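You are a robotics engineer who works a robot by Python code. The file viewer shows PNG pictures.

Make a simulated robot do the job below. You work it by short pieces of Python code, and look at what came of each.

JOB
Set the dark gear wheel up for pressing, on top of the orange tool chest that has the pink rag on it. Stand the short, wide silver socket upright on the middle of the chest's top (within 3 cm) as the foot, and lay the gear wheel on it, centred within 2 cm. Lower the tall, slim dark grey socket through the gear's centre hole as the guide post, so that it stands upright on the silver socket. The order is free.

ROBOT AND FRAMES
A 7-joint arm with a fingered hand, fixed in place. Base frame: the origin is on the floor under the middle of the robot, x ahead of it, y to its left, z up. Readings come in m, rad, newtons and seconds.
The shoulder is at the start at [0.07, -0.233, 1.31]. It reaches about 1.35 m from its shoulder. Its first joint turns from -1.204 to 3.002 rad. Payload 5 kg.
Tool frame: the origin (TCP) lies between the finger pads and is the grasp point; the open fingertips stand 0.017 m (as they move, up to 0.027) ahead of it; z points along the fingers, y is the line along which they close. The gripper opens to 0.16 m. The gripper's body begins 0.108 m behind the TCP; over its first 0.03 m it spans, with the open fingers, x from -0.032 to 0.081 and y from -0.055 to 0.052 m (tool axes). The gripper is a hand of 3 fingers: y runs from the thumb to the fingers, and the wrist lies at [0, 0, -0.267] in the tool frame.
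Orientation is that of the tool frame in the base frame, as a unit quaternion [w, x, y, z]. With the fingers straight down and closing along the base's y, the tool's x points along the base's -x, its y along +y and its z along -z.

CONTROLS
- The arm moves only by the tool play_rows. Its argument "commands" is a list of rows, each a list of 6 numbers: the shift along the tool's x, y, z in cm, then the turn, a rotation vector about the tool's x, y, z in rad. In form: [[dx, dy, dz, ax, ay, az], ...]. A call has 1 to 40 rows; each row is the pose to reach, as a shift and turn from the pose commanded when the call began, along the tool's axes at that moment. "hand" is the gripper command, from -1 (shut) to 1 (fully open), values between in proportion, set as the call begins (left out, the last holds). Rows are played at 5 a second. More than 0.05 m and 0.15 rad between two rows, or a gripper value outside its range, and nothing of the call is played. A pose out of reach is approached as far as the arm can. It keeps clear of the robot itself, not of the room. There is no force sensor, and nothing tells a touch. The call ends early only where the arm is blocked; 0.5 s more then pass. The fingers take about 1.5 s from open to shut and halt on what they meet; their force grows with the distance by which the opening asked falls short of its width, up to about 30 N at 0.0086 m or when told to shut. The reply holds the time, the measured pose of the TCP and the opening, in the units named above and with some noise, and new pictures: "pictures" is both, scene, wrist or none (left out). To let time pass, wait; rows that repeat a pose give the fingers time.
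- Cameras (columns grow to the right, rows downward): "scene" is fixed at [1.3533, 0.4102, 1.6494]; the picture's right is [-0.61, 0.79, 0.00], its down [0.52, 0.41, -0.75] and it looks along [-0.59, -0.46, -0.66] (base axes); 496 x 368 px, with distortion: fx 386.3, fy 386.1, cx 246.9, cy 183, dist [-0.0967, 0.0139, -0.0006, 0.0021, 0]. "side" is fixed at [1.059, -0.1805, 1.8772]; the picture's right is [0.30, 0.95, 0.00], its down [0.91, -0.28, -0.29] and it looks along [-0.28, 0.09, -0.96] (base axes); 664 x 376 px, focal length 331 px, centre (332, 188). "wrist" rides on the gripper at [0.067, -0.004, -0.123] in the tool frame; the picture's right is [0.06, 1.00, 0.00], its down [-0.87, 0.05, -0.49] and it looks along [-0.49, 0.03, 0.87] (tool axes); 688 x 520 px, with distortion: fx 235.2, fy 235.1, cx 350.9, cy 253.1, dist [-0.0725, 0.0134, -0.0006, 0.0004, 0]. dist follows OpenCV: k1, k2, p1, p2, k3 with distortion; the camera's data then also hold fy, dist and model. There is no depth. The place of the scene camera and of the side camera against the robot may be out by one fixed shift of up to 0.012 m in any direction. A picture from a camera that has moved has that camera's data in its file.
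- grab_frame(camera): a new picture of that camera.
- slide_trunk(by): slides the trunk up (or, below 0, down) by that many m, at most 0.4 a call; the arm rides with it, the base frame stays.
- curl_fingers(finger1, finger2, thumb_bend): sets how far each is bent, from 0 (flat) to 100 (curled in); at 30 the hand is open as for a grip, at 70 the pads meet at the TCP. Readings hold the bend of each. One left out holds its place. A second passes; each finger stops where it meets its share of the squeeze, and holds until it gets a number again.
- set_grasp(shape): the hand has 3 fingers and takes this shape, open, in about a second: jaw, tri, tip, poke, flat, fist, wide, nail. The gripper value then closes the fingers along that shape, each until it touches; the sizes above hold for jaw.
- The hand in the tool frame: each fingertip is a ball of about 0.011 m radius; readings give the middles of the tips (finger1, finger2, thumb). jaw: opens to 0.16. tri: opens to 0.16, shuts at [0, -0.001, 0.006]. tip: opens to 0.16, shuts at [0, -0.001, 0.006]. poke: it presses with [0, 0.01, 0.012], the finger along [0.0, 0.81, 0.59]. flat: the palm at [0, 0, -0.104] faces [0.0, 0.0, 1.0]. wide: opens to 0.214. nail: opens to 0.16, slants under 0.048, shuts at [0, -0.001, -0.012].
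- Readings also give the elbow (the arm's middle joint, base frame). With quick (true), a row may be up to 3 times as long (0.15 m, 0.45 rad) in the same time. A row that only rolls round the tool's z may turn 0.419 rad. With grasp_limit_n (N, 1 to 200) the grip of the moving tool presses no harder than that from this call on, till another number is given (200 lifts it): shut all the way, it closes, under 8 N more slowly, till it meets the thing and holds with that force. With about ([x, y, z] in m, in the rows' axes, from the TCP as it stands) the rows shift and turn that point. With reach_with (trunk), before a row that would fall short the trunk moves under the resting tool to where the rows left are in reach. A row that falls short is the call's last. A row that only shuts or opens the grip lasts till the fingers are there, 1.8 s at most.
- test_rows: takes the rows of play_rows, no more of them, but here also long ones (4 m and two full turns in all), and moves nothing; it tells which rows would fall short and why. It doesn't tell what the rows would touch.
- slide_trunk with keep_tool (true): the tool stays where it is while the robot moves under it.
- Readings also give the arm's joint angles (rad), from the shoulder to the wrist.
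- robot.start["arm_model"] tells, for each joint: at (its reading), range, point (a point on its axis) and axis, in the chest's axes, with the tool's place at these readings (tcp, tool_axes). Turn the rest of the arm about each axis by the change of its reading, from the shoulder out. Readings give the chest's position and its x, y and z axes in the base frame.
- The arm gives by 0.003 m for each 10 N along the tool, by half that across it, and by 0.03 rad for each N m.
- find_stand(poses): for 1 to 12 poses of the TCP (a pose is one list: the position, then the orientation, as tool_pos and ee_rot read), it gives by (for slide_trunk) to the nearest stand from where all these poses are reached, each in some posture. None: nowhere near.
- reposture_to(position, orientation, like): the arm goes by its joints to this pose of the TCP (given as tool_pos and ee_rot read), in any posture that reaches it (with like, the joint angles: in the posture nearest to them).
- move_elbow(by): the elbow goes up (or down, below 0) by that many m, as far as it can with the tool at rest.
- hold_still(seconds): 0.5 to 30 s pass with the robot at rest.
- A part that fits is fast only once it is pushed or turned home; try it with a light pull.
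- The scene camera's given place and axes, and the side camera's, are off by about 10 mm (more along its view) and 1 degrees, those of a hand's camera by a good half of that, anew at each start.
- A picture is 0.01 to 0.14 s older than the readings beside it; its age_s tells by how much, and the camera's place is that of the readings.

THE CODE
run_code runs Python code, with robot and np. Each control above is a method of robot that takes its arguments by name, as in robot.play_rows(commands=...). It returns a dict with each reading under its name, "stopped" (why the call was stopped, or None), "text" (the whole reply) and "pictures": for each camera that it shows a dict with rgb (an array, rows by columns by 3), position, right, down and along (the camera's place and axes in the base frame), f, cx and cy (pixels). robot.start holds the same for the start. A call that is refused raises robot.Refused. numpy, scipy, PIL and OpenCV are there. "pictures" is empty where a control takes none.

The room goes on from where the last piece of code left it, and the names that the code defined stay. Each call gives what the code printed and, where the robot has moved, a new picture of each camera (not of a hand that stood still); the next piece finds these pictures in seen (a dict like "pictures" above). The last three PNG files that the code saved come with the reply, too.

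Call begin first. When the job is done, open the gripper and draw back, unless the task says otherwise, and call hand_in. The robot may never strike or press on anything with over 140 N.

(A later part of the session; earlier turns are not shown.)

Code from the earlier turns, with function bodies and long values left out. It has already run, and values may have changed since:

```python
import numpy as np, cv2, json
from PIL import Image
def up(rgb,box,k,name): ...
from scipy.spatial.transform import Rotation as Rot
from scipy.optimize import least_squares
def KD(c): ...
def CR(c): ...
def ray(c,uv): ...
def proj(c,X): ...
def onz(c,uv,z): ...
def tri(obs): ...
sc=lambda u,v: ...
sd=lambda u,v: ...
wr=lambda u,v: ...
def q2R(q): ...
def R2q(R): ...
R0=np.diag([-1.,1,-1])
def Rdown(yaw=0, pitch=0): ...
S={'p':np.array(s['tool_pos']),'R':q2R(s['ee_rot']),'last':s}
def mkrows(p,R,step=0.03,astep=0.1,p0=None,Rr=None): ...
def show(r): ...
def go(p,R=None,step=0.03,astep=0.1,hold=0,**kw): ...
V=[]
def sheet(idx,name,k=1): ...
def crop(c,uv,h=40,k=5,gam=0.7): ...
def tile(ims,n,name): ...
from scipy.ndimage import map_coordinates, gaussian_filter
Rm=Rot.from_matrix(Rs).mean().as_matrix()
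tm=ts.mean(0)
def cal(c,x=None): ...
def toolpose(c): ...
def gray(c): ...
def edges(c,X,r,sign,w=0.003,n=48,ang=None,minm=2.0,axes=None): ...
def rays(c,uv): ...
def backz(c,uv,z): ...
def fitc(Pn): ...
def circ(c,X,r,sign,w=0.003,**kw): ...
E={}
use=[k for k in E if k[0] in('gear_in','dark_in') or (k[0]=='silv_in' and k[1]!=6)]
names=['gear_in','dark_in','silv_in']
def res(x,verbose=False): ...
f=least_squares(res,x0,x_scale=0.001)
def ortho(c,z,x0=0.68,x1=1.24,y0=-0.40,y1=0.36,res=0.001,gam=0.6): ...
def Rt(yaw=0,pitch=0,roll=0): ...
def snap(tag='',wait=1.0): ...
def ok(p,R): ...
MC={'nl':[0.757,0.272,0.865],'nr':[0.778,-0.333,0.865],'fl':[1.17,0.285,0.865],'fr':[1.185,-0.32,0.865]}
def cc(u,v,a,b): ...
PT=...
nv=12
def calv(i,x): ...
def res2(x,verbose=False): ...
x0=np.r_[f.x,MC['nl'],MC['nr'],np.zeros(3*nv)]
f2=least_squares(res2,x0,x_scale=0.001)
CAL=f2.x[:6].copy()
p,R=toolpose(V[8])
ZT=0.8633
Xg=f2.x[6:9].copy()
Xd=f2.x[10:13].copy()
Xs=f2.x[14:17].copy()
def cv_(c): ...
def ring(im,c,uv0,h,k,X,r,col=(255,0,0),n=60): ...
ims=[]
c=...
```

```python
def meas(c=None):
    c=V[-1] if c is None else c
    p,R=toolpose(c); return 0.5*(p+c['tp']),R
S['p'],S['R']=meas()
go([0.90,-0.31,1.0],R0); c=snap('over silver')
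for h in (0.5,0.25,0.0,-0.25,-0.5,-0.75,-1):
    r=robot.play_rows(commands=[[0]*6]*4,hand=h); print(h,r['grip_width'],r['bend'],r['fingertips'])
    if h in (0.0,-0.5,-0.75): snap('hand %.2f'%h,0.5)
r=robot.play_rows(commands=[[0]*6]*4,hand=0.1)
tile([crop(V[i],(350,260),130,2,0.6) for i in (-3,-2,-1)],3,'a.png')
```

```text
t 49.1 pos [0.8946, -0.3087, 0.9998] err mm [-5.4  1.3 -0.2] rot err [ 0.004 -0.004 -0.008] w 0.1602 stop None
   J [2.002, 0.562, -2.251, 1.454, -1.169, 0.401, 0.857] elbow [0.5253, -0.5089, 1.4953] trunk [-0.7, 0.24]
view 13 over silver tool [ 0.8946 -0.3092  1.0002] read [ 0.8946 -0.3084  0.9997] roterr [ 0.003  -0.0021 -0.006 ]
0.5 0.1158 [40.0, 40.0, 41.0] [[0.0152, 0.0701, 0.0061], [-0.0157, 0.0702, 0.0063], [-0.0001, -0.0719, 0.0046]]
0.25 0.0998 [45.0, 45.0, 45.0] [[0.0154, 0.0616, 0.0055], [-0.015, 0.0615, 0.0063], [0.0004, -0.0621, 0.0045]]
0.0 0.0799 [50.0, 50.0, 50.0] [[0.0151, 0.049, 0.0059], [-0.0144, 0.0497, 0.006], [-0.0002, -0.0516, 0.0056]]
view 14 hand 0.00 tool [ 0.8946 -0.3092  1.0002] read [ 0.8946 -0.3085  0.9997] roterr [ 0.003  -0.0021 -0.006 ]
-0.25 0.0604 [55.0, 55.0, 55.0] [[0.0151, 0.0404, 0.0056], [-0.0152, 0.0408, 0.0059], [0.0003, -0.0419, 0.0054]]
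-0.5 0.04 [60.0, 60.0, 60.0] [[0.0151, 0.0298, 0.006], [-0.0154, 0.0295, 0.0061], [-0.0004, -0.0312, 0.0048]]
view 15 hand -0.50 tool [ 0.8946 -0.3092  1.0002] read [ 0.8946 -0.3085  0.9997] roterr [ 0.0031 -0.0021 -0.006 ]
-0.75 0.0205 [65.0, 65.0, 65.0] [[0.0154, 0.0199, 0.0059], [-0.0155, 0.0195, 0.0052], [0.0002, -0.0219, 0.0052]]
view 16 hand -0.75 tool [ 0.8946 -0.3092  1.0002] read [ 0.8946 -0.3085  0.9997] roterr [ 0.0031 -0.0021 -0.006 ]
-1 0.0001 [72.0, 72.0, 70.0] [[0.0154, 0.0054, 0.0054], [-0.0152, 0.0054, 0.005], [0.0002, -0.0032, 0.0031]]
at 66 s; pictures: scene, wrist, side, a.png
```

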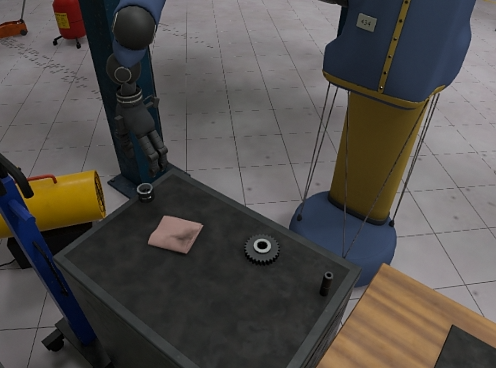

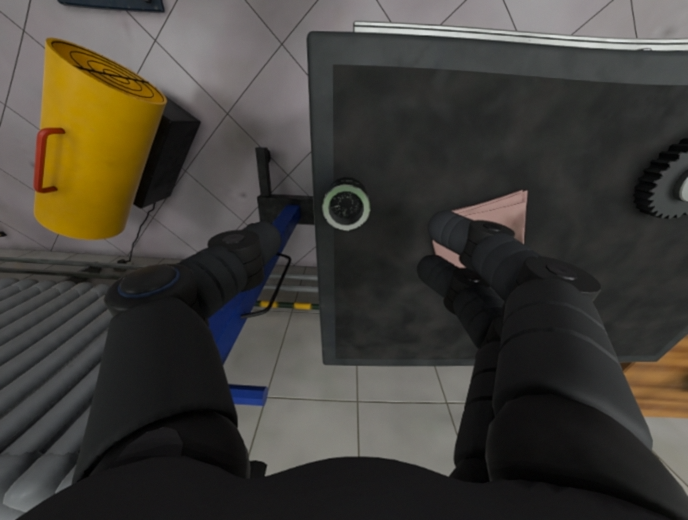

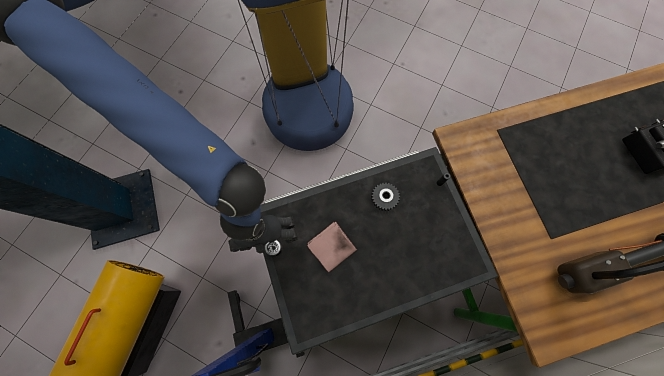

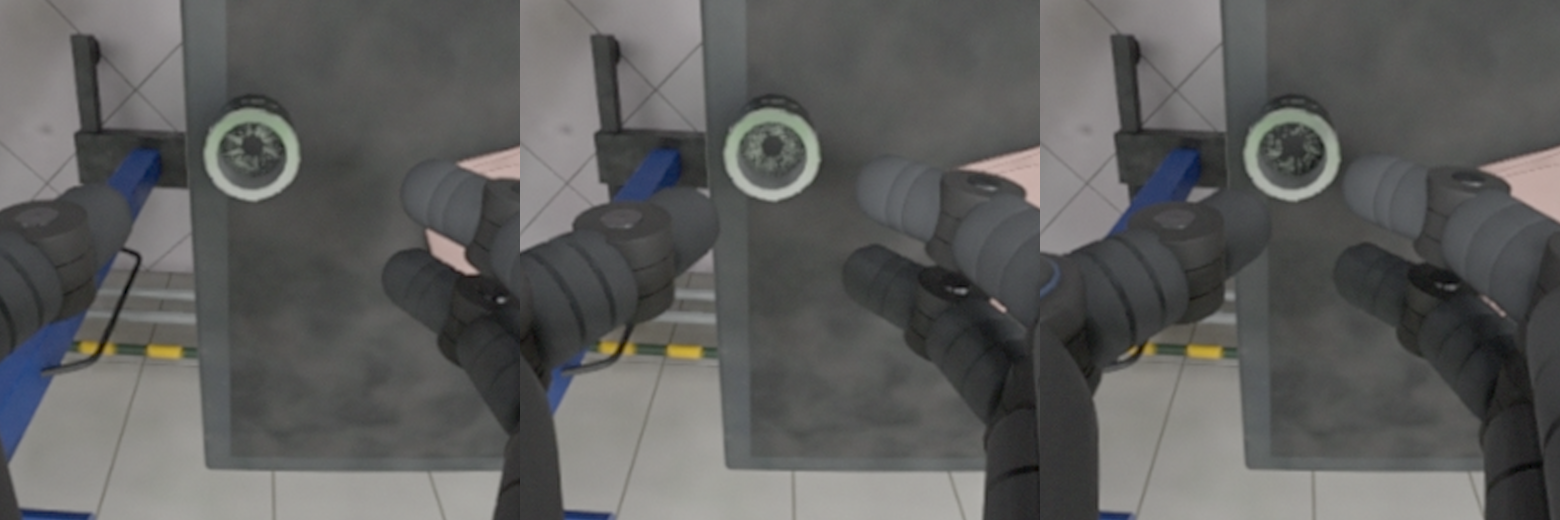

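```python
def sync():
    S['p'],S['R']=meas()
def goto(p,R=None,tag='',tol=0.0008,n=2,**kw):
    R=S['R'] if R is None else R
    go(p,R,**kw); c=snap(tag,0.6)
    for i in range(n):
        pm,Rm_=meas()
        if np.linalg.norm(pm-p)<tol*1.5 and np.linalg.norm(Rot.from_matrix(Rm_@R.T).as_rotvec())<0.005: break
        sync(); go(p,R); c=snap(tag,0.6)
    return c
sync()
c=goto([0.902,-0.3145,0.945],R0,'pre silver')
X,r_,sd_,e=circ(cv_(c),Xs,0.017,1,0.003); print(X,r_,sd_)
X,r_,sd_,e=circ(cv_(c),Xs,0.023,-1,0.003); print(X,r_,sd_)
tile([crop(c,proj(cv_(c),Xs)[0],70,6,0.7)],1,'a.png')
```

```text
t 66.7 pos [0.9023, -0.3138, 0.9449] err mm [ 0.3  0.7 -0.1] rot err [-0.002  0.     0.002] w 0.0872 stop None
   J [1.916, 0.565, -2.222, 1.415, -1.159, 0.347, 0.827] elbow [0.5382, -0.5091, 1.4541] trunk [-0.7, 0.24]
view 17 pre silver tool [ 0.9021 -0.3145  0.9439] read [ 0.9021 -0.3138  0.9449] roterr [-0.0032 -0.0012  0.003 ]
[ 0.902  -0.3135  0.902 ] 0.017187336010511787 9.132674749519935e-05
[ 0.9015 -0.3135  0.902 ] 0.02291625049157714 0.00024348365338474725
at 67 s; pictures: scene, wrist, side, a.png
```

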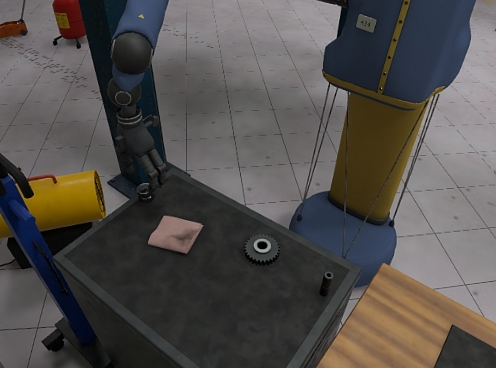

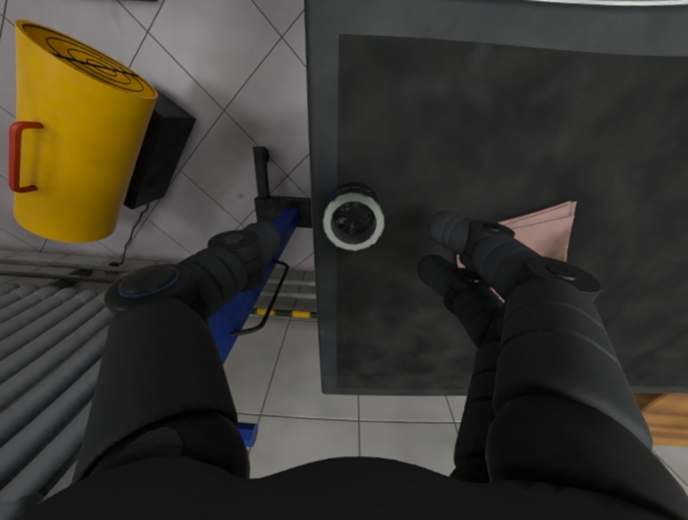

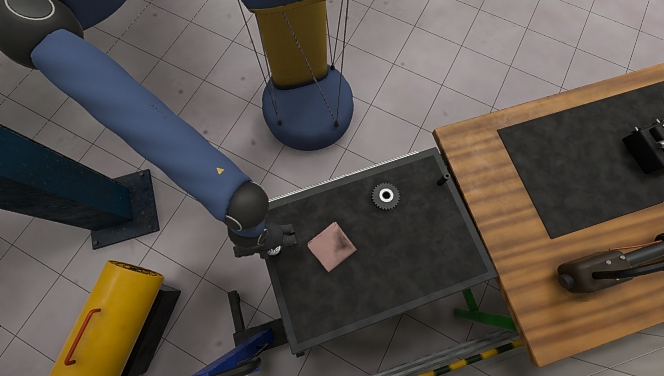

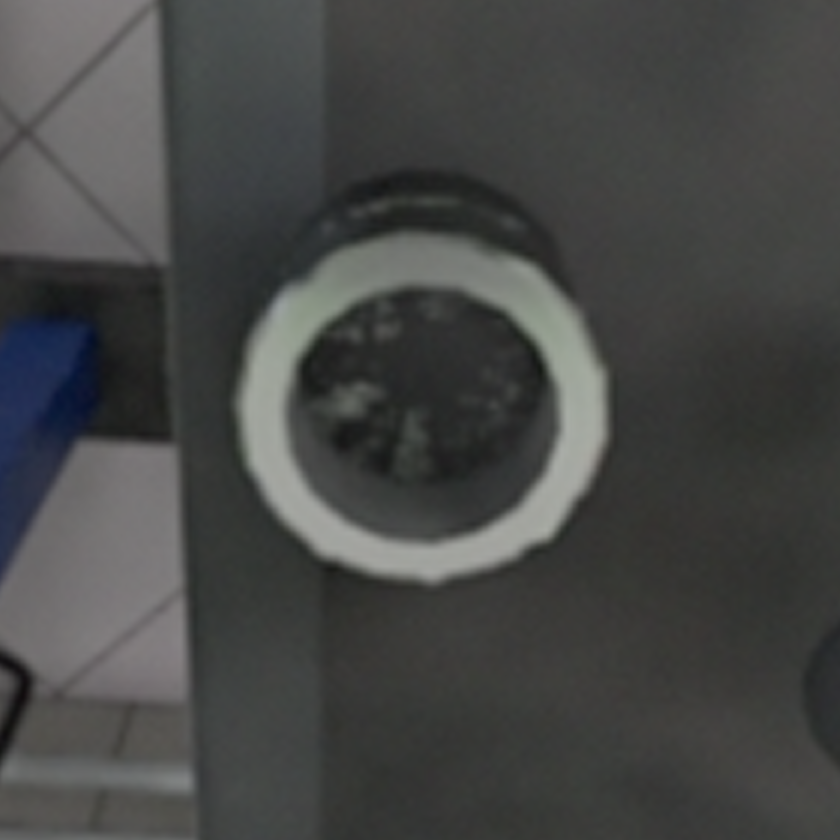

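```python
cc_=cv_(c); uv=proj(cc_,Xs)[0]+[0,(482-420)/6]; o,d=ray(cc_,uv); print('floor',o+d*(0.902+0.0172-o[0])/d[0])
c=goto([0.902,-0.3145,0.892],R0,'at silver',step=0.015)
r=robot.play_rows(commands=[[0]*6]*3,hand=-0.3); print(r['grip_width'])
r=robot.play_rows(commands=[[0]*6]*8,hand=-1,grasp_limit_n=15); print(r['text'])
c=snap('grip silver')
X,r_,sd_,e=circ(cv_(c),Xs,0.017,1,0.003); print(X,r_,sd_)
```

```text
floor [ 0.9192 -0.3126  0.8827]
t 69.2 pos [0.9041, -0.3131, 0.8912] err mm [ 2.1  1.4 -0.8] rot err [-0.004 -0.002  0.004] w 0.0872 stop None
   J [1.817, 0.574, -2.162, 1.384, -1.159, 0.276, 0.805] elbow [0.5479, -0.5111, 1.4094] trunk [-0.7, 0.24]
view 18 at silver tool [ 0.9037 -0.3159  0.8911] read [ 0.9042 -0.3135  0.8914] roterr [-0.0033 -0.002   0.0017]
t 70.5 pos [0.9022, -0.3147, 0.8914] err mm [ 0.2 -0.2 -0.6] rot err [0.006 0.004 0.004] w 0.0872 stop None
   J [1.817, 0.578, -2.159, 1.384, -1.161, 0.284, 0.801] elbow [0.5472, -0.5145, 1.4048] trunk [-0.7, 0.24]
view 19 at silver tool [ 0.9032 -0.3144  0.8912] read [ 0.9023 -0.3148  0.8915] roterr [0.0047 0.0045 0.0023]
t 71.7 pos [0.902, -0.3147, 0.8921] err mm [ 0.  -0.2  0.1] rot err [-0.002  0.002 -0.004] w 0.0872 stop None
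   J [1.819, 0.579, -2.157, 1.391, -1.162, 0.274, 0.813] elbow [0.5492, -0.5137, 1.4092] trunk [-0.7, 0.24]
view 20 at silver tool [ 0.9032 -0.3142  0.8934] read [ 0.9024 -0.3148  0.8922] roterr [-0.0004  0.0012 -0.0061]
0.0559
clock: 76.9
tool_pos: [0.9023, -0.3143, 0.8919]
ee_rot: [-0.001, 0.002, 1.0, 0.0]
grip_width: 0.0382
shape: jaw
bend: [61.0, 61.0, 61.0]
fingertips: [[0.0144, 0.03, 0.0061], [-0.0149, 0.0294, 0.0055], [-0.0002, -0.0303, 0.0044]]
joint angles: [1.819, 0.579, -2.157, 1.389, -1.162, 0.276, 0.813]
elbow: [0.5463, -0.5112, 1.4055]
joints allow a turn about the tool's z of: [2.269, -4.014]
trunk travel left (down, up): [-0.7, 0.24]
chest position: [0.0072, -0.0054, 1.3073]
chest axes: [[1.0, 0.0, -0.0056], [0.0, 1.0, 0.0041], [0.0056, -0.0041, 1.0]]
view 21 grip silver tool [ 0.9032 -0.316   0.8916] read [ 0.9024 -0.3142  0.8921] roterr [ 0.0018  0.0015 -0.0064]
[ 0.9031 -0.3125  0.902 ] 0.01728355564558238 7.703141338461028e-05
at 78 s; pictures: scene, wrist, side
```

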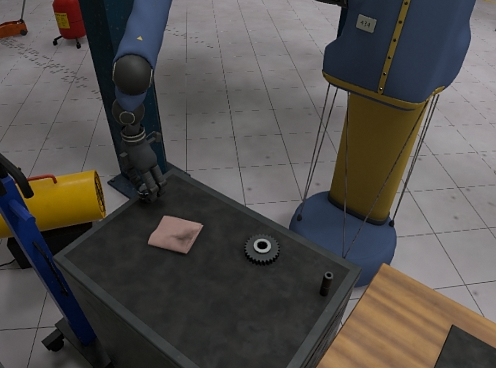

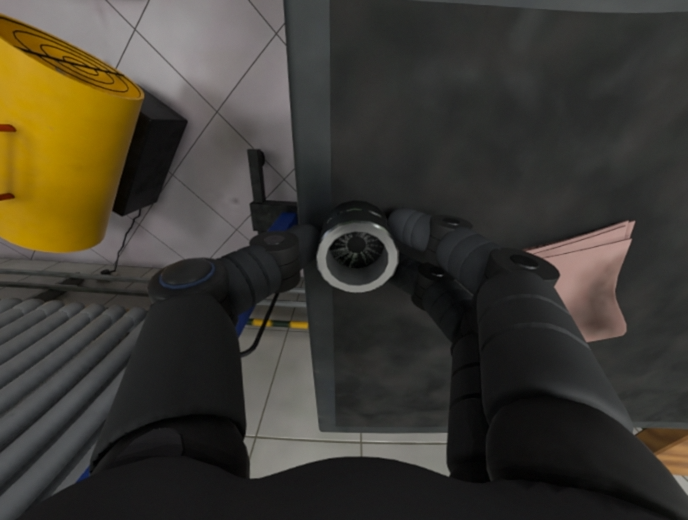

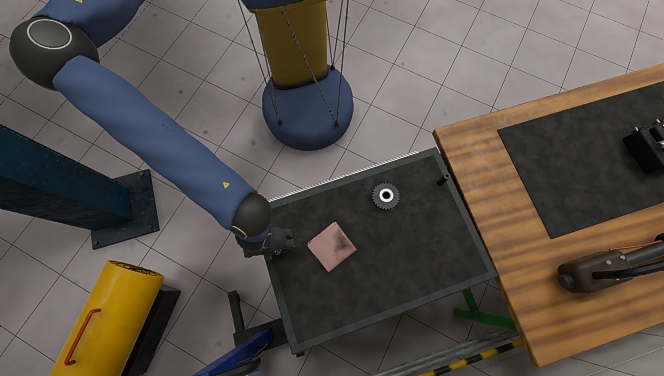

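```python
def intool(c,X):
    p,R=toolpose(c); return R.T@(np.array(X)-p)
def toolcam(c):
    # camera expressed in tool frame
    d=dict(c); Rc=Rm@Rot.from_rotvec(CAL[3:]).as_matrix()
    d['position']=tm+Rm@CAL[:3]; d['right'],d['down'],d['along']=Rc.T; return d
z_grip=meas()[0][2]; print(z_grip)
X0,r0_,_,_=circ(toolcam(c),[0,0.002,z_grip-0.902],0.0172,1,0.003); print('in hand',X0,r0_)
go([0.902,-0.3145,0.912],R0,step=0.006)
go([0.902,-0.3145,0.97],R0,step=0.015); c=snap('lift')
X1,r1_,_,_=circ(toolcam(c),X0,0.0172,1,0.003); print('in hand',X1,r1_)
tile([crop(V[i],(357,250),70,5,0.6) for i in (-2,-1)],2,'a.png')
```

```text
0.8918725795862927
in hand [-0.0003  0.0026 -0.0101] 0.017286790656301582
t 79.2 pos [0.901, -0.3133, 0.9144] err mm [-1.   1.2  2.4] rot err [ 0.     0.002 -0.004] w 0.0382 stop None
   J [1.841, 0.585, -2.147, 1.398, -1.189, 0.286, 0.81] elbow [0.543, -0.5162, 1.4183] trunk [-0.7, 0.24]
t 80.5 pos [0.9015, -0.3127, 0.9709] err mm [-0.5  1.8  0.9] rot err [ 0.     0.002 -0.004] w 0.0382 stop None
   J [1.899, 0.59, -2.129, 1.407, -1.248, 0.321, 0.801] elbow [0.5339, -0.5176, 1.4509] trunk [-0.7, 0.24]
view 22 lift tool [ 0.9027 -0.3158  0.9708] read [ 0.9017 -0.313   0.9709] roterr [ 0.      0.001  -0.0059]
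in hand [-0.0002  0.0026 -0.0101] 0.017284413706105763
at 81 s; pictures: scene, wrist, side, a.png
```

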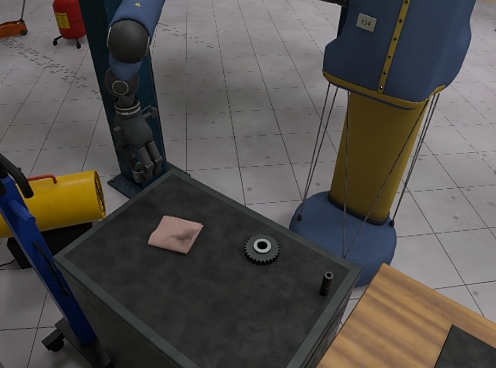

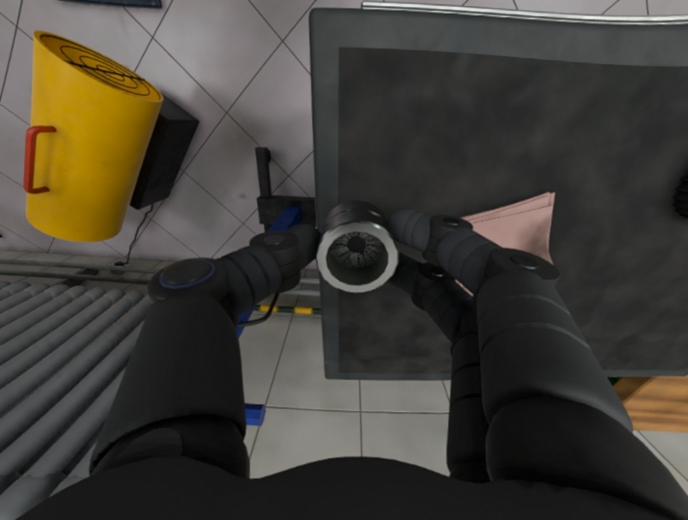

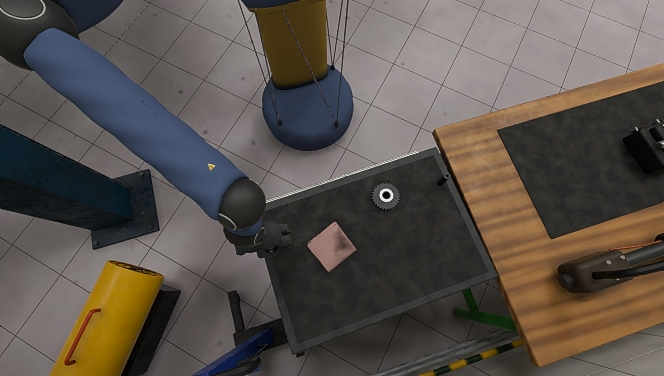

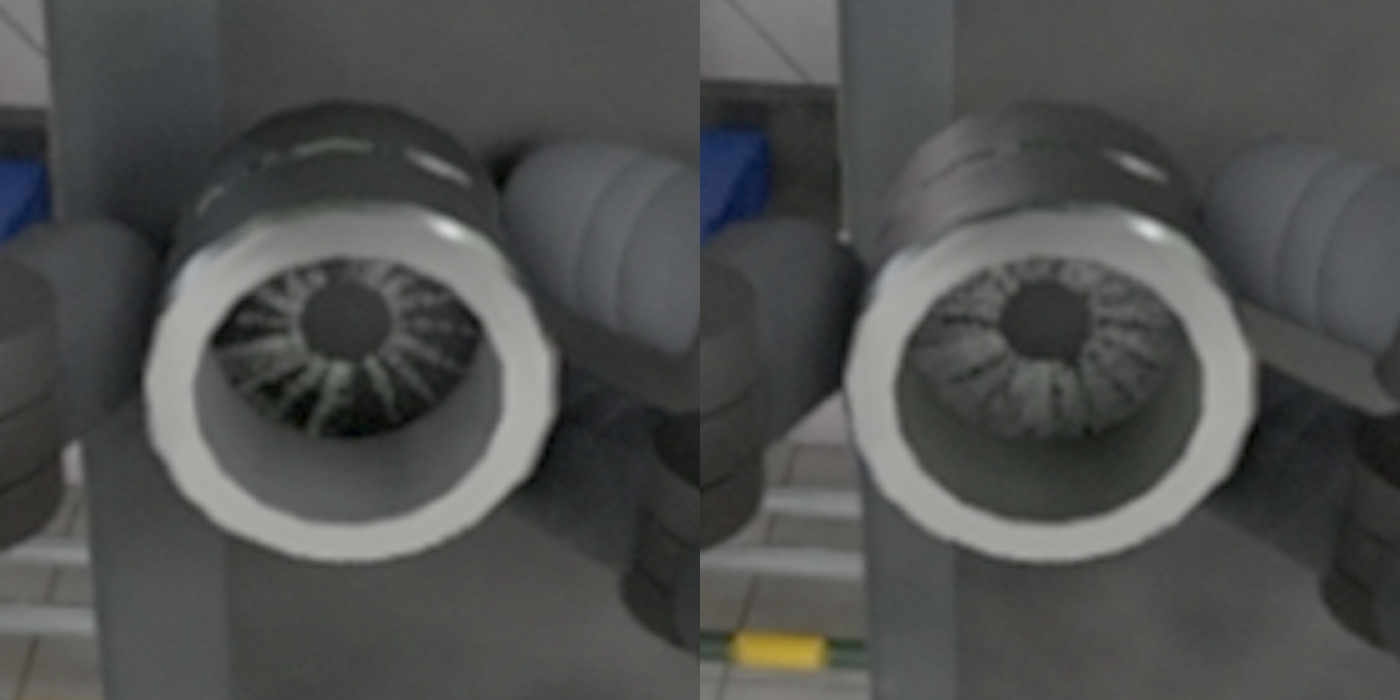

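```python
C=np.array([0.968,-0.025])
pT=np.array([0.968,-0.0276,0.97])
if ok(pT,R0):
    go(pT,R0,step=0.02)
    c=goto([0.968,-0.0276,0.902],R0,'above mid',step=0.012)
    X1,r1_,_,_=circ(toolcam(c),X0,0.0172,1,0.003); print('in hand',X1,r1_)
```

```text
t 85.6 pos [0.967, -0.0285, 0.9723] err mm [-1.  -0.9  2.3] rot err [ 0.    -0.008 -0.006] w 0.0382 stop None
   J [1.819, 0.143, -2.065, 1.08, -1.271, 0.414, 0.949] elbow [0.6207, -0.2802, 1.4265] trunk [-0.7, 0.24]
t 87.2 pos [0.9681, -0.0262, 0.902] err mm [0.1 1.4 0. ] rot err [-0.002 -0.008 -0.006] w 0.0382 stop None
   J [1.735, 0.136, -2.068, 1.056, -1.223, 0.36, 0.951] elbow [0.6239, -0.2777, 1.385] trunk [-0.7, 0.24]
view 23 above mid tool [ 0.9687 -0.0279  0.9034] read [ 0.9681 -0.0262  0.9022] roterr [-0.0026 -0.007  -0.0059]
t 88.2 pos [0.9678, -0.0278, 0.9015] err mm [-0.2 -0.2 -0.5] rot err [ 0.004 -0.002  0.004] w 0.0382 stop None
   J [1.735, 0.138, -2.068, 1.052, -1.222, 0.367, 0.937] elbow [0.6252, -0.2788, 1.385] trunk [-0.7, 0.24]
view 24 above mid tool [ 0.9687 -0.0279  0.903 ] read [ 0.9676 -0.0276  0.9015] roterr [0.0068 0.0004 0.0023]
t 89.3 pos [0.9669, -0.0276, 0.9006] err mm [-1.1  0.  -1.4] rot err [-0.004  0.     0.004] w 0.0382 stop None
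   J [1.735, 0.131, -2.073, 1.047, -1.229, 0.368, 0.937] elbow [0.6258, -0.2729, 1.3807] trunk [-0.7, 0.24]
view 25 above mid tool [ 0.9682 -0.0269  0.9008] read [ 0.9668 -0.0278  0.9007] roterr [-0.0056  0.0013  0.0026]
in hand [-0.0003  0.0026 -0.0101] 0.017253199851184488
at 90 s; pictures: scene, wrist, side
```

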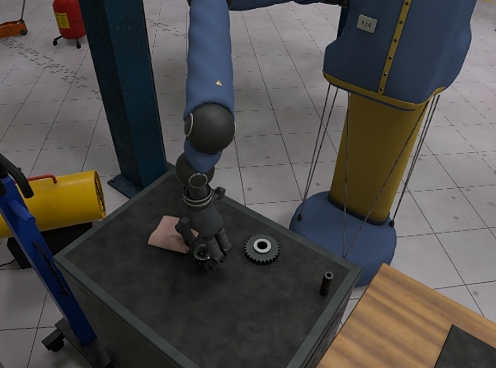

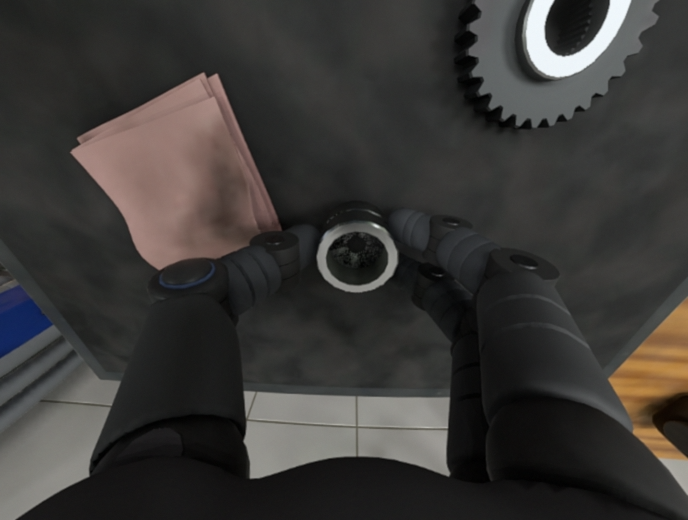

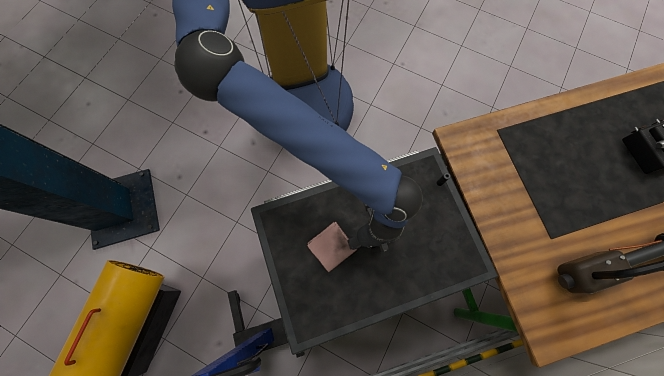

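```python
go([0.968,-0.0276,0.8915],R0,step=0.003); c=snap('down')
X1,r1_,_,_=circ(toolcam(c),X0,0.0172,1,0.003); print('in hand',X1,r1_)
go([0.968,-0.0276,0.8900],R0,step=0.003); c=snap('down')
X1,r1_,_,_=circ(toolcam(c),X0,0.0172,1,0.003); print('in hand',X1,r1_)
```

```text
t 91.1 pos [0.9674, -0.0274, 0.8927] err mm [-0.6  0.2  1.2] rot err [-0.004  0.     0.004] w 0.0382 stop None
   J [1.723, 0.129, -2.075, 1.038, -1.222, 0.363, 0.934] elbow [0.628, -0.2729, 1.3757] trunk [-0.7, 0.24]
view 26 down tool [ 0.9679 -0.0285  0.8917] read [ 0.9674 -0.0274  0.8927] roterr [-0.0036  0.0014  0.0034]
in hand [-0.0003  0.0025 -0.0101] 0.01730287436437589
t 92.5 pos [0.9671, -0.0274, 0.8925] err mm [-0.9  0.2  2.5] rot err [-0.002 -0.002  0.004] w 0.0381 stop None
   J [1.721, 0.131, -2.073, 1.042, -1.22, 0.361, 0.935] elbow [0.6288, -0.2725, 1.3749] trunk [-0.7, 0.24]
view 27 down tool [ 0.9677 -0.0285  0.8915] read [ 0.9672 -0.0274  0.8925] roterr [-0.0037  0.0004  0.0025]
in hand [-0.0005  0.0025 -0.0101] 0.01732991250632423
at 93 s; pictures: scene, wrist, side
```

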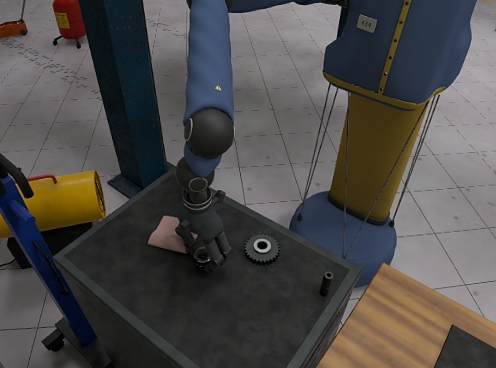

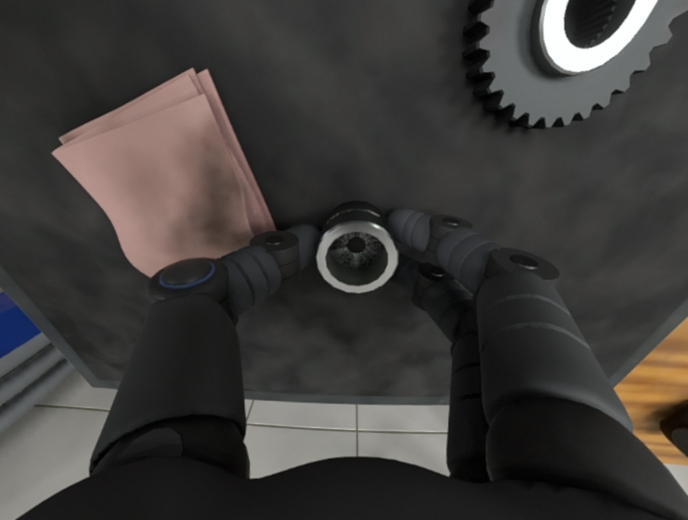

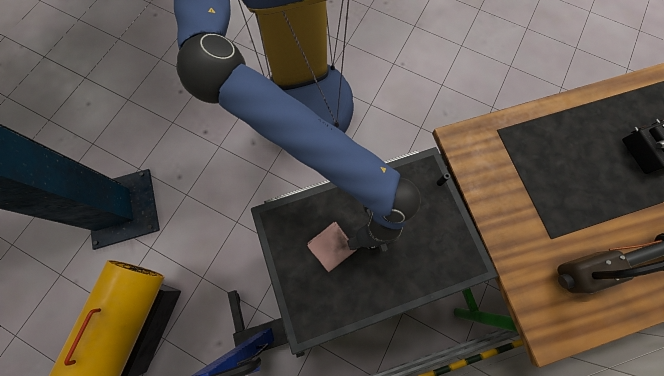

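```python
r=robot.play_rows(commands=[[0]*6]*5,hand=-0.25); print(r['grip_width'])
c=snap('released'); 
SS=[]
def silver(c):
    X,r_,sd_,e=circ(cv_(c),[0.968,-0.025,0.902],0.0172,1,0.003); print('silver',X,r_,sd_); SS.append(X); return X
silver(c)
go([0.968,-0.0276,0.93],R0,step=0.01); silver(snap('up'))
go([0.968,-0.0276,0.97],R0,step=0.02,hand=0.6); silver(snap('up'))
print(np.mean(SS,0))
```

```text
0.0596
view 28 released tool [ 0.9676 -0.0285  0.8895] read [ 0.9688 -0.0275  0.8892] roterr [-0.006   0.0025  0.0031]
silver [ 0.968  -0.0254  0.902 ] 0.017263757256849612 9.206214742646446e-05
t 97.9 pos [0.9684, -0.0292, 0.9298] err mm [ 0.4 -1.6 -0.2] rot err [-0.004  0.     0.004] w 0.0596 stop None
   J [1.761, 0.133, -2.068, 1.049, -1.25, 0.387, 0.93] elbow [0.6232, -0.2729, 1.4002] trunk [-0.7, 0.24]
view 29 up tool [ 0.9682 -0.0298  0.9297] read [ 0.9674 -0.0273  0.9299] roterr [-0.0046  0.0018  0.0012]
silver [ 0.9678 -0.0254  0.902 ] 0.017219038980829056 8.094032868532767e-05
t 99.7 pos [0.9692, -0.0274, 0.9695] err mm [ 1.2  0.2 -0.5] rot err [-0.004  0.     0.004] w 0.1178 stop None
   J [1.806, 0.131, -2.07, 1.058, -1.274, 0.422, 0.929] elbow [0.6218, -0.2731, 1.4254] trunk [-0.7, 0.24]
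view 30 up tool [ 0.9695 -0.0275  0.9701] read [ 0.9696 -0.0277  0.9698] roterr [-0.006   0.0008  0.0029]
silver [ 0.9688 -0.0258  0.902 ] 0.01713082331667782 9.462153598666155e-05
[ 0.9682 -0.0256  0.902 ]
at 101 s; pictures: scene, wrist, side
```

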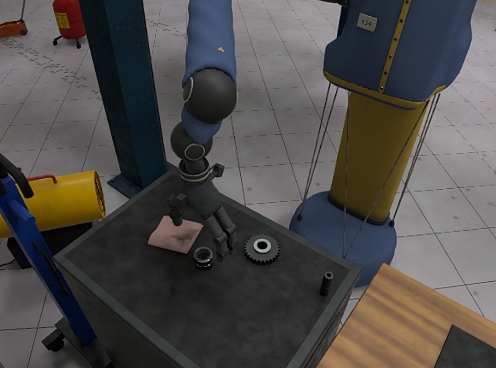

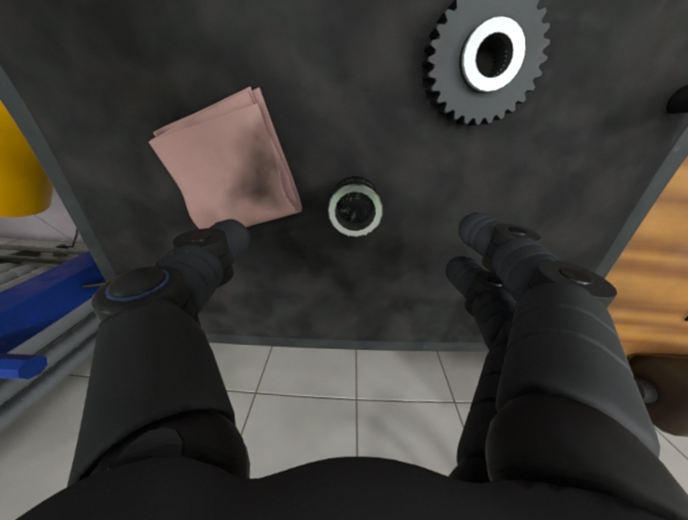

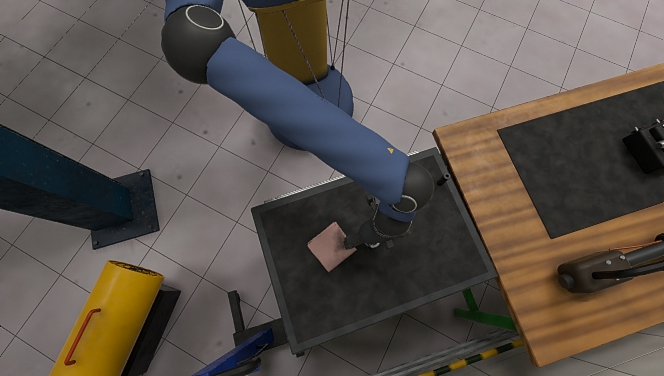

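```python
XS=np.mean(SS,0)
c=goto([0.8495,0.0615,0.94],R0,'pre gear',step=0.02,n=1)
X,r_,sd_,e=circ(cv_(c),Xg,0.013,1,0.003); print(X,r_,sd_)
# rim height by tooth pattern agreement
def polar(c,X,rr):
    a=np.linspace(0,2*np.pi,720,endpoint=False)
    Pn=np.array(X)+np.c_[np.outer(rr,np.cos(a)).ravel(),np.outer(rr,np.sin(a)).ravel(),np.zeros(len(a)*len(rr))]
    uv=proj(c,Pn); return map_coordinates(gray(c),[uv[:,1],uv[:,0]],order=1).reshape(len(rr),-1)
for i in (7,30,len(V)-1,10):
    ci=cv_(V[i]); X,_,_,_=circ(ci,Xg,0.013,1,0.003); out=[]
    for z in np.arange(0.874,0.888,0.001):
        pl=polar(ci,[X[0],X[1],z],np.linspace(0.041,0.0435,4)).mean(0); F=np.abs(np.fft.rfft(pl)); out.append((round(z,3),int(F[20:40].argmax()+20),int(F[20:40].max())))
    print(i,out)
```

```text
t 102.8 pos [0.852, 0.0627, 0.9408] err mm [2.5 1.2 0.8] rot err [-0.006  0.     0.   ] w 0.1279 stop None
   J [1.789, 0.152, -1.958, 1.388, -1.267, 0.267, 1.232] elbow [0.6225, -0.2836, 1.4173] trunk [-0.7, 0.24]
view 31 pre gear tool [0.8511 0.0603 0.9401] read [0.8515 0.0624 0.9404] roterr [-0.0053  0.0016  0.0025]
t 104.0 pos [0.8475, 0.0616, 0.9391] err mm [-2.   0.1 -0.9] rot err [-0.006  0.002 -0.004] w 0.1279 stop None
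   J [1.787, 0.155, -1.955, 1.395, -1.267, 0.265, 1.243] elbow [0.6219, -0.284, 1.4177] trunk [-0.7, 0.24]
view 32 pre gear tool [0.8484 0.0613 0.9392] read [0.8476 0.0615 0.9391] roterr [-0.004   0.0025 -0.0065]
[0.8488 0.0635 0.89  ] 0.013053236711560284 6.097032525068618e-05
7 [(np.float64(0.874), 26, 4876), (np.float64(0.875), 26, 4997), (np.float64(0.876), 27, 5472), (np.float64(0.877), 27, 6677), (np.float64(0.878), 27, 7135), (np.float64(0.879), 27, 6723), (np.float64(0.88), 28, 8513), (np.float64(0.881), 28, 9868), (np.float64(0.882), 28, 10106), (np.float64(0.883), 28, 9180), (np.float64(0.884), 28, 7336), (np.float64(0.885), 29, 5748), (np.float64(0.886), 29, 5595), (np.float64(0.887), 29, 4659), (np.float64(0.888), 30, 3893)]
30 [(np.float64(0.874), 26, 5707), (np.float64(0.875), 26, 5664), (np.float64(0.876), 27, 5738), (np.float64(0.877), 27, 6486), (np.float64(0.878), 27, 6764), (np.float64(0.879), 28, 6896), (np.float64(0.88), 28, 8353), (np.float64(0.881), 28, 9215), (np.float64(0.882), 28, 9309), (np.float64(0.883), 28, 8605), (np.float64(0.884), 28, 7385), (np.float64(0.885), 29, 6238), (np.float64(0.886), 29, 6196), (np.float64(0.887), 29, 5586), (np.float64(0.888), 30, 4768)]
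32 [(np.float64(0.874), 27, 3608), (np.float64(0.875), 27, 4045), (np.float64(0.876), 27, 4327), (np.float64(0.877), 27, 4409), (np.float64(0.878), 27, 4270), (np.float64(0.879), 28, 4532), (np.float64(0.88), 28, 5234), (np.float64(0.881), 28, 5741), (np.float64(0.882), 28, 5976), (np.float64(0.883), 28, 5893), (np.float64(0.884), 28, 5504), (np.float64(0.885), 28, 4895), (np.float64(0.886), 28, 4154), (np.float64(0.887), 29, 3864), (np.float64(0.888), 29, 3840)]
10 [(np.float64(0.874), 25, 2103), (np.float64(0.875), 26, 2109), (np.float64(0.876), 26, 2741), (np.float64(0.877), 26, 2981), (np.float64(0.878), 27, 3049), (np.float64(0.879), 27, 3468), (np.float64(0.88), 27, 3216), (np.float64(0.881), 28, 3747), (np.float64(0.882), 28, 3902), (np.float64(0.883), 28, 3330), (np.float64(0.884), 28, 2207), (np.float64(0.885), 29, 1958), (np.float64(0.886), 27, 1650), (np.float64(0.887), 30, 1187), (np.float64(0.888), 28, 1265)]
at 105 s; pictures: scene, wrist, side
```

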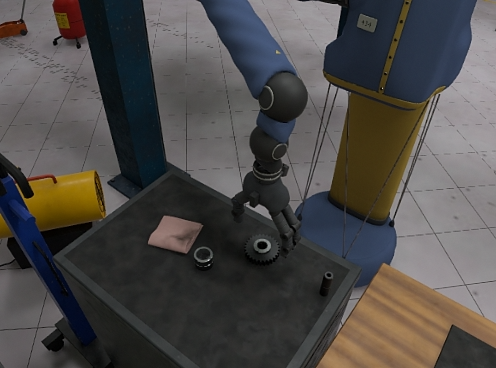

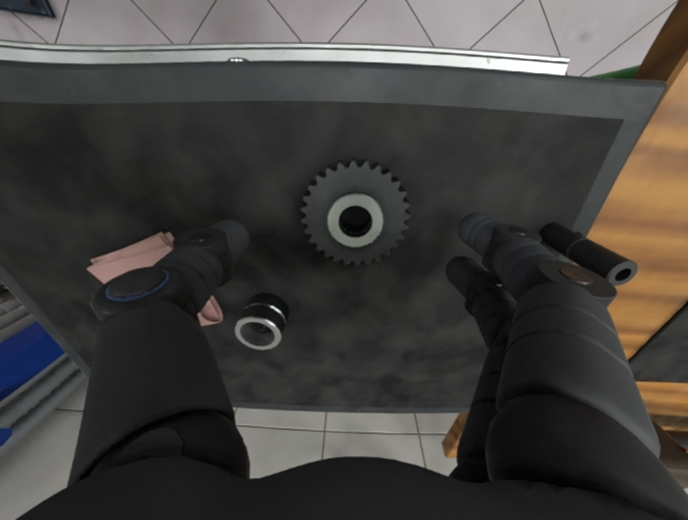

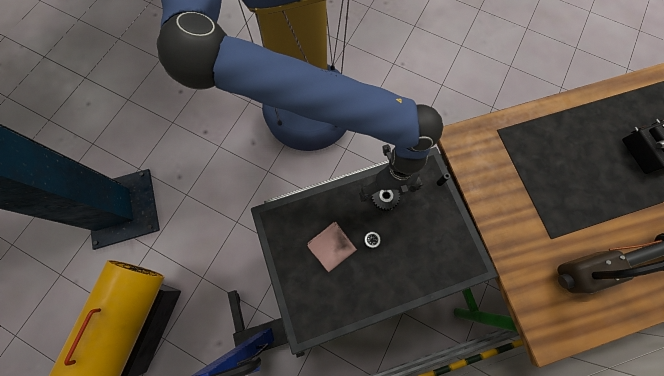

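```python
sync()
go([0.8492,0.062,0.895],R0,step=0.012,hand=0.4); snap('gear low'); sync()
go([0.8492,0.062,0.881],R0,step=0.004); c=snap('gear low')
X,r_,sd_,e=circ(cv_(c),Xg,0.013,1,0.003); print(X,r_,sd_, intool(c,X)); print(c['r']['fingertips'],meas()[0])
```

```text
t 106.3 pos [0.8484, 0.0622, 0.8945] err mm [-0.8  0.2 -0.5] rot err [ 0.002 -0.006  0.002] w 0.1108 stop None
   J [1.74, 0.15, -1.979, 1.384, -1.22, 0.225, 1.237] elbow [0.6228, -0.2818, 1.3905] trunk [-0.7, 0.24]
view 33 gear low tool [0.8492 0.0615 0.8942] read [0.8483 0.0623 0.8945] roterr [ 0.0018 -0.0031  0.0024]
t 108.7 pos [0.8497, 0.0632, 0.8834] err mm [0.5 1.2 2.4] rot err [0.006 0.004 0.   ] w 0.1108 stop None
   J [1.723, 0.147, -1.983, 1.368, -1.215, 0.223, 1.229] elbow [0.6271, -0.2821, 1.3794] trunk [-0.7, 0.24]
view 34 gear low tool [0.8501 0.0617 0.8806] read [0.8498 0.0631 0.8835] roterr [0.0043 0.0028 0.0036]
[0.8491 0.0633 0.89  ] 0.013183575627578163 4.480649082431238e-05 [ 0.001   0.0017 -0.0095]
[[0.0147, 0.0656, 0.005], [-0.0152, 0.0661, 0.0067], [0.0, -0.0678, 0.0043]] [0.8499 0.0624 0.882 ]
at 110 s; pictures: scene, wrist, side
```

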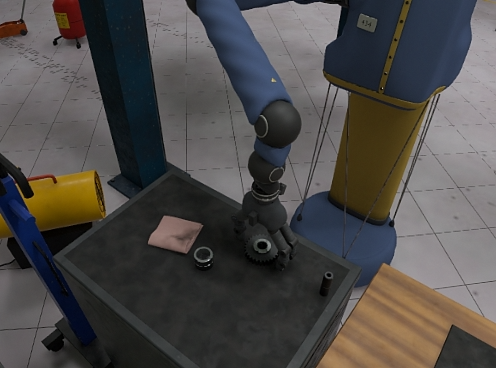

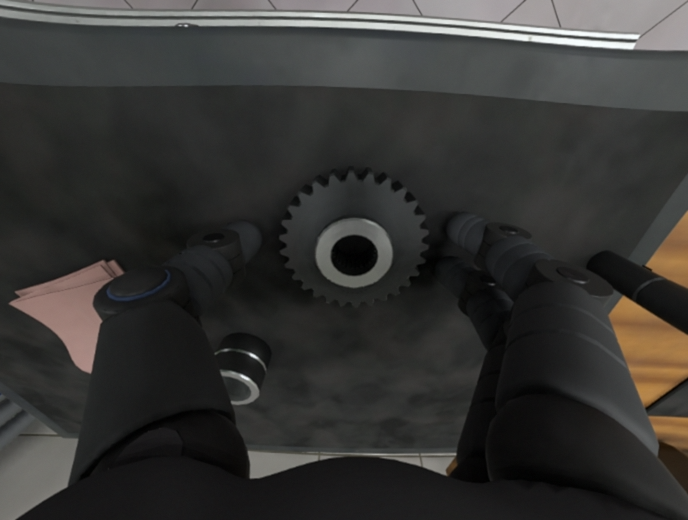

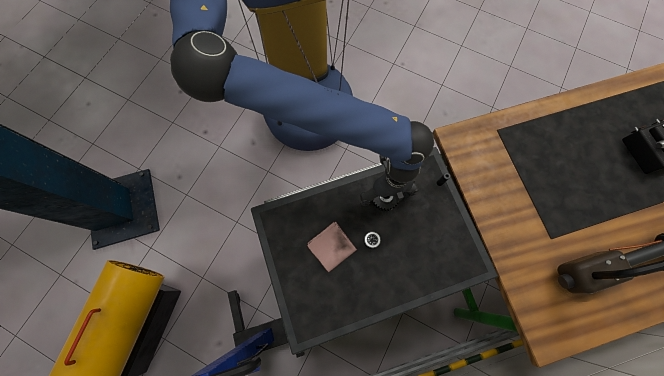

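```python
r=robot.play_rows(commands=[[0]*6]*3,hand=0.2); print(r['grip_width'])
r=robot.play_rows(commands=[[0]*6]*8,hand=-1,grasp_limit_n=30); print(r['text'])
c=snap('grip gear')
def gear_in_hand(c):
    X,r_,sd_,e=circ(toolcam(c),[0,0.002,-0.0095],0.013,1,0.004)
    # depth from known radius
    o=toolcam(c)['position']; Xk=o+(X-o)*0.0130/r_
    print('gear in hand',X,round(r_,5),round(sd_,5),'scaled',Xk); return Xk
G0=gear_in_hand(c); cg0=c
go(S['p']+[0,0,0.014],R0,step=0.003); c=snap('lift gear'); G1=gear_in_hand(c); print(c['r']['fingertips'])
tile([crop(V[i],(355,245),130,3,0.6) for i in (-2,-1)],2,'a.png')
```

```text
0.0982
clock: 113.9
tool_pos: [0.8498, 0.0632, 0.8836]
ee_rot: [-0.002, -0.001, 1.0, 0.003]
grip_width: 0.0797
shape: jaw
bend: [50.0, 50.0, 50.0]
fingertips: [[0.0148, 0.0503, 0.0055], [-0.0153, 0.051, 0.0062], [0.0007, -0.0521, 0.0057]]
joint angles: [1.723, 0.148, -1.981, 1.37, -1.213, 0.223, 1.229]
elbow: [0.626, -0.2847, 1.3822]
joints allow a turn about the tool's z of: [1.745, -4.538]
trunk travel left (down, up): [-0.7, 0.24]
chest position: [0.0073, -0.0027, 1.3087]
chest axes: [[1.0, 0.0, -0.0053], [0.0, 1.0, 0.0018], [0.0053, -0.0018, 1.0]]
view 35 grip gear tool [0.8514 0.0626 0.8819] read [0.8498 0.0632 0.8836] roterr [0.008  0.0037 0.0004]
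gear in hand [ 0.0018  0.0008 -0.0095] 0.01301 5e-05 scaled [ 0.0018  0.0008 -0.0096]
t 116.2 pos [0.8504, 0.0624, 0.8966] err mm [1.2 0.4 1.6] rot err [-0.002  0.002  0.002] w 0.0797 stop None
   J [1.738, 0.15, -1.972, 1.377, -1.23, 0.23, 1.232] elbow [0.6239, -0.2855, 1.3907] trunk [-0.7, 0.24]
view 36 lift gear tool [0.8503 0.0633 0.8961] read [0.8505 0.0626 0.8964] roterr [0.0021 0.0037 0.0032]
gear in hand [ 0.0019  0.0006 -0.0095] 0.013 5e-05 scaled [ 0.0018  0.0006 -0.0095]
[[0.0148, 0.0503, 0.0055], [-0.0153, 0.051, 0.0062], [-0.0003, -0.053, 0.005]]
at 117 s; pictures: scene, wrist, side, a.png
```

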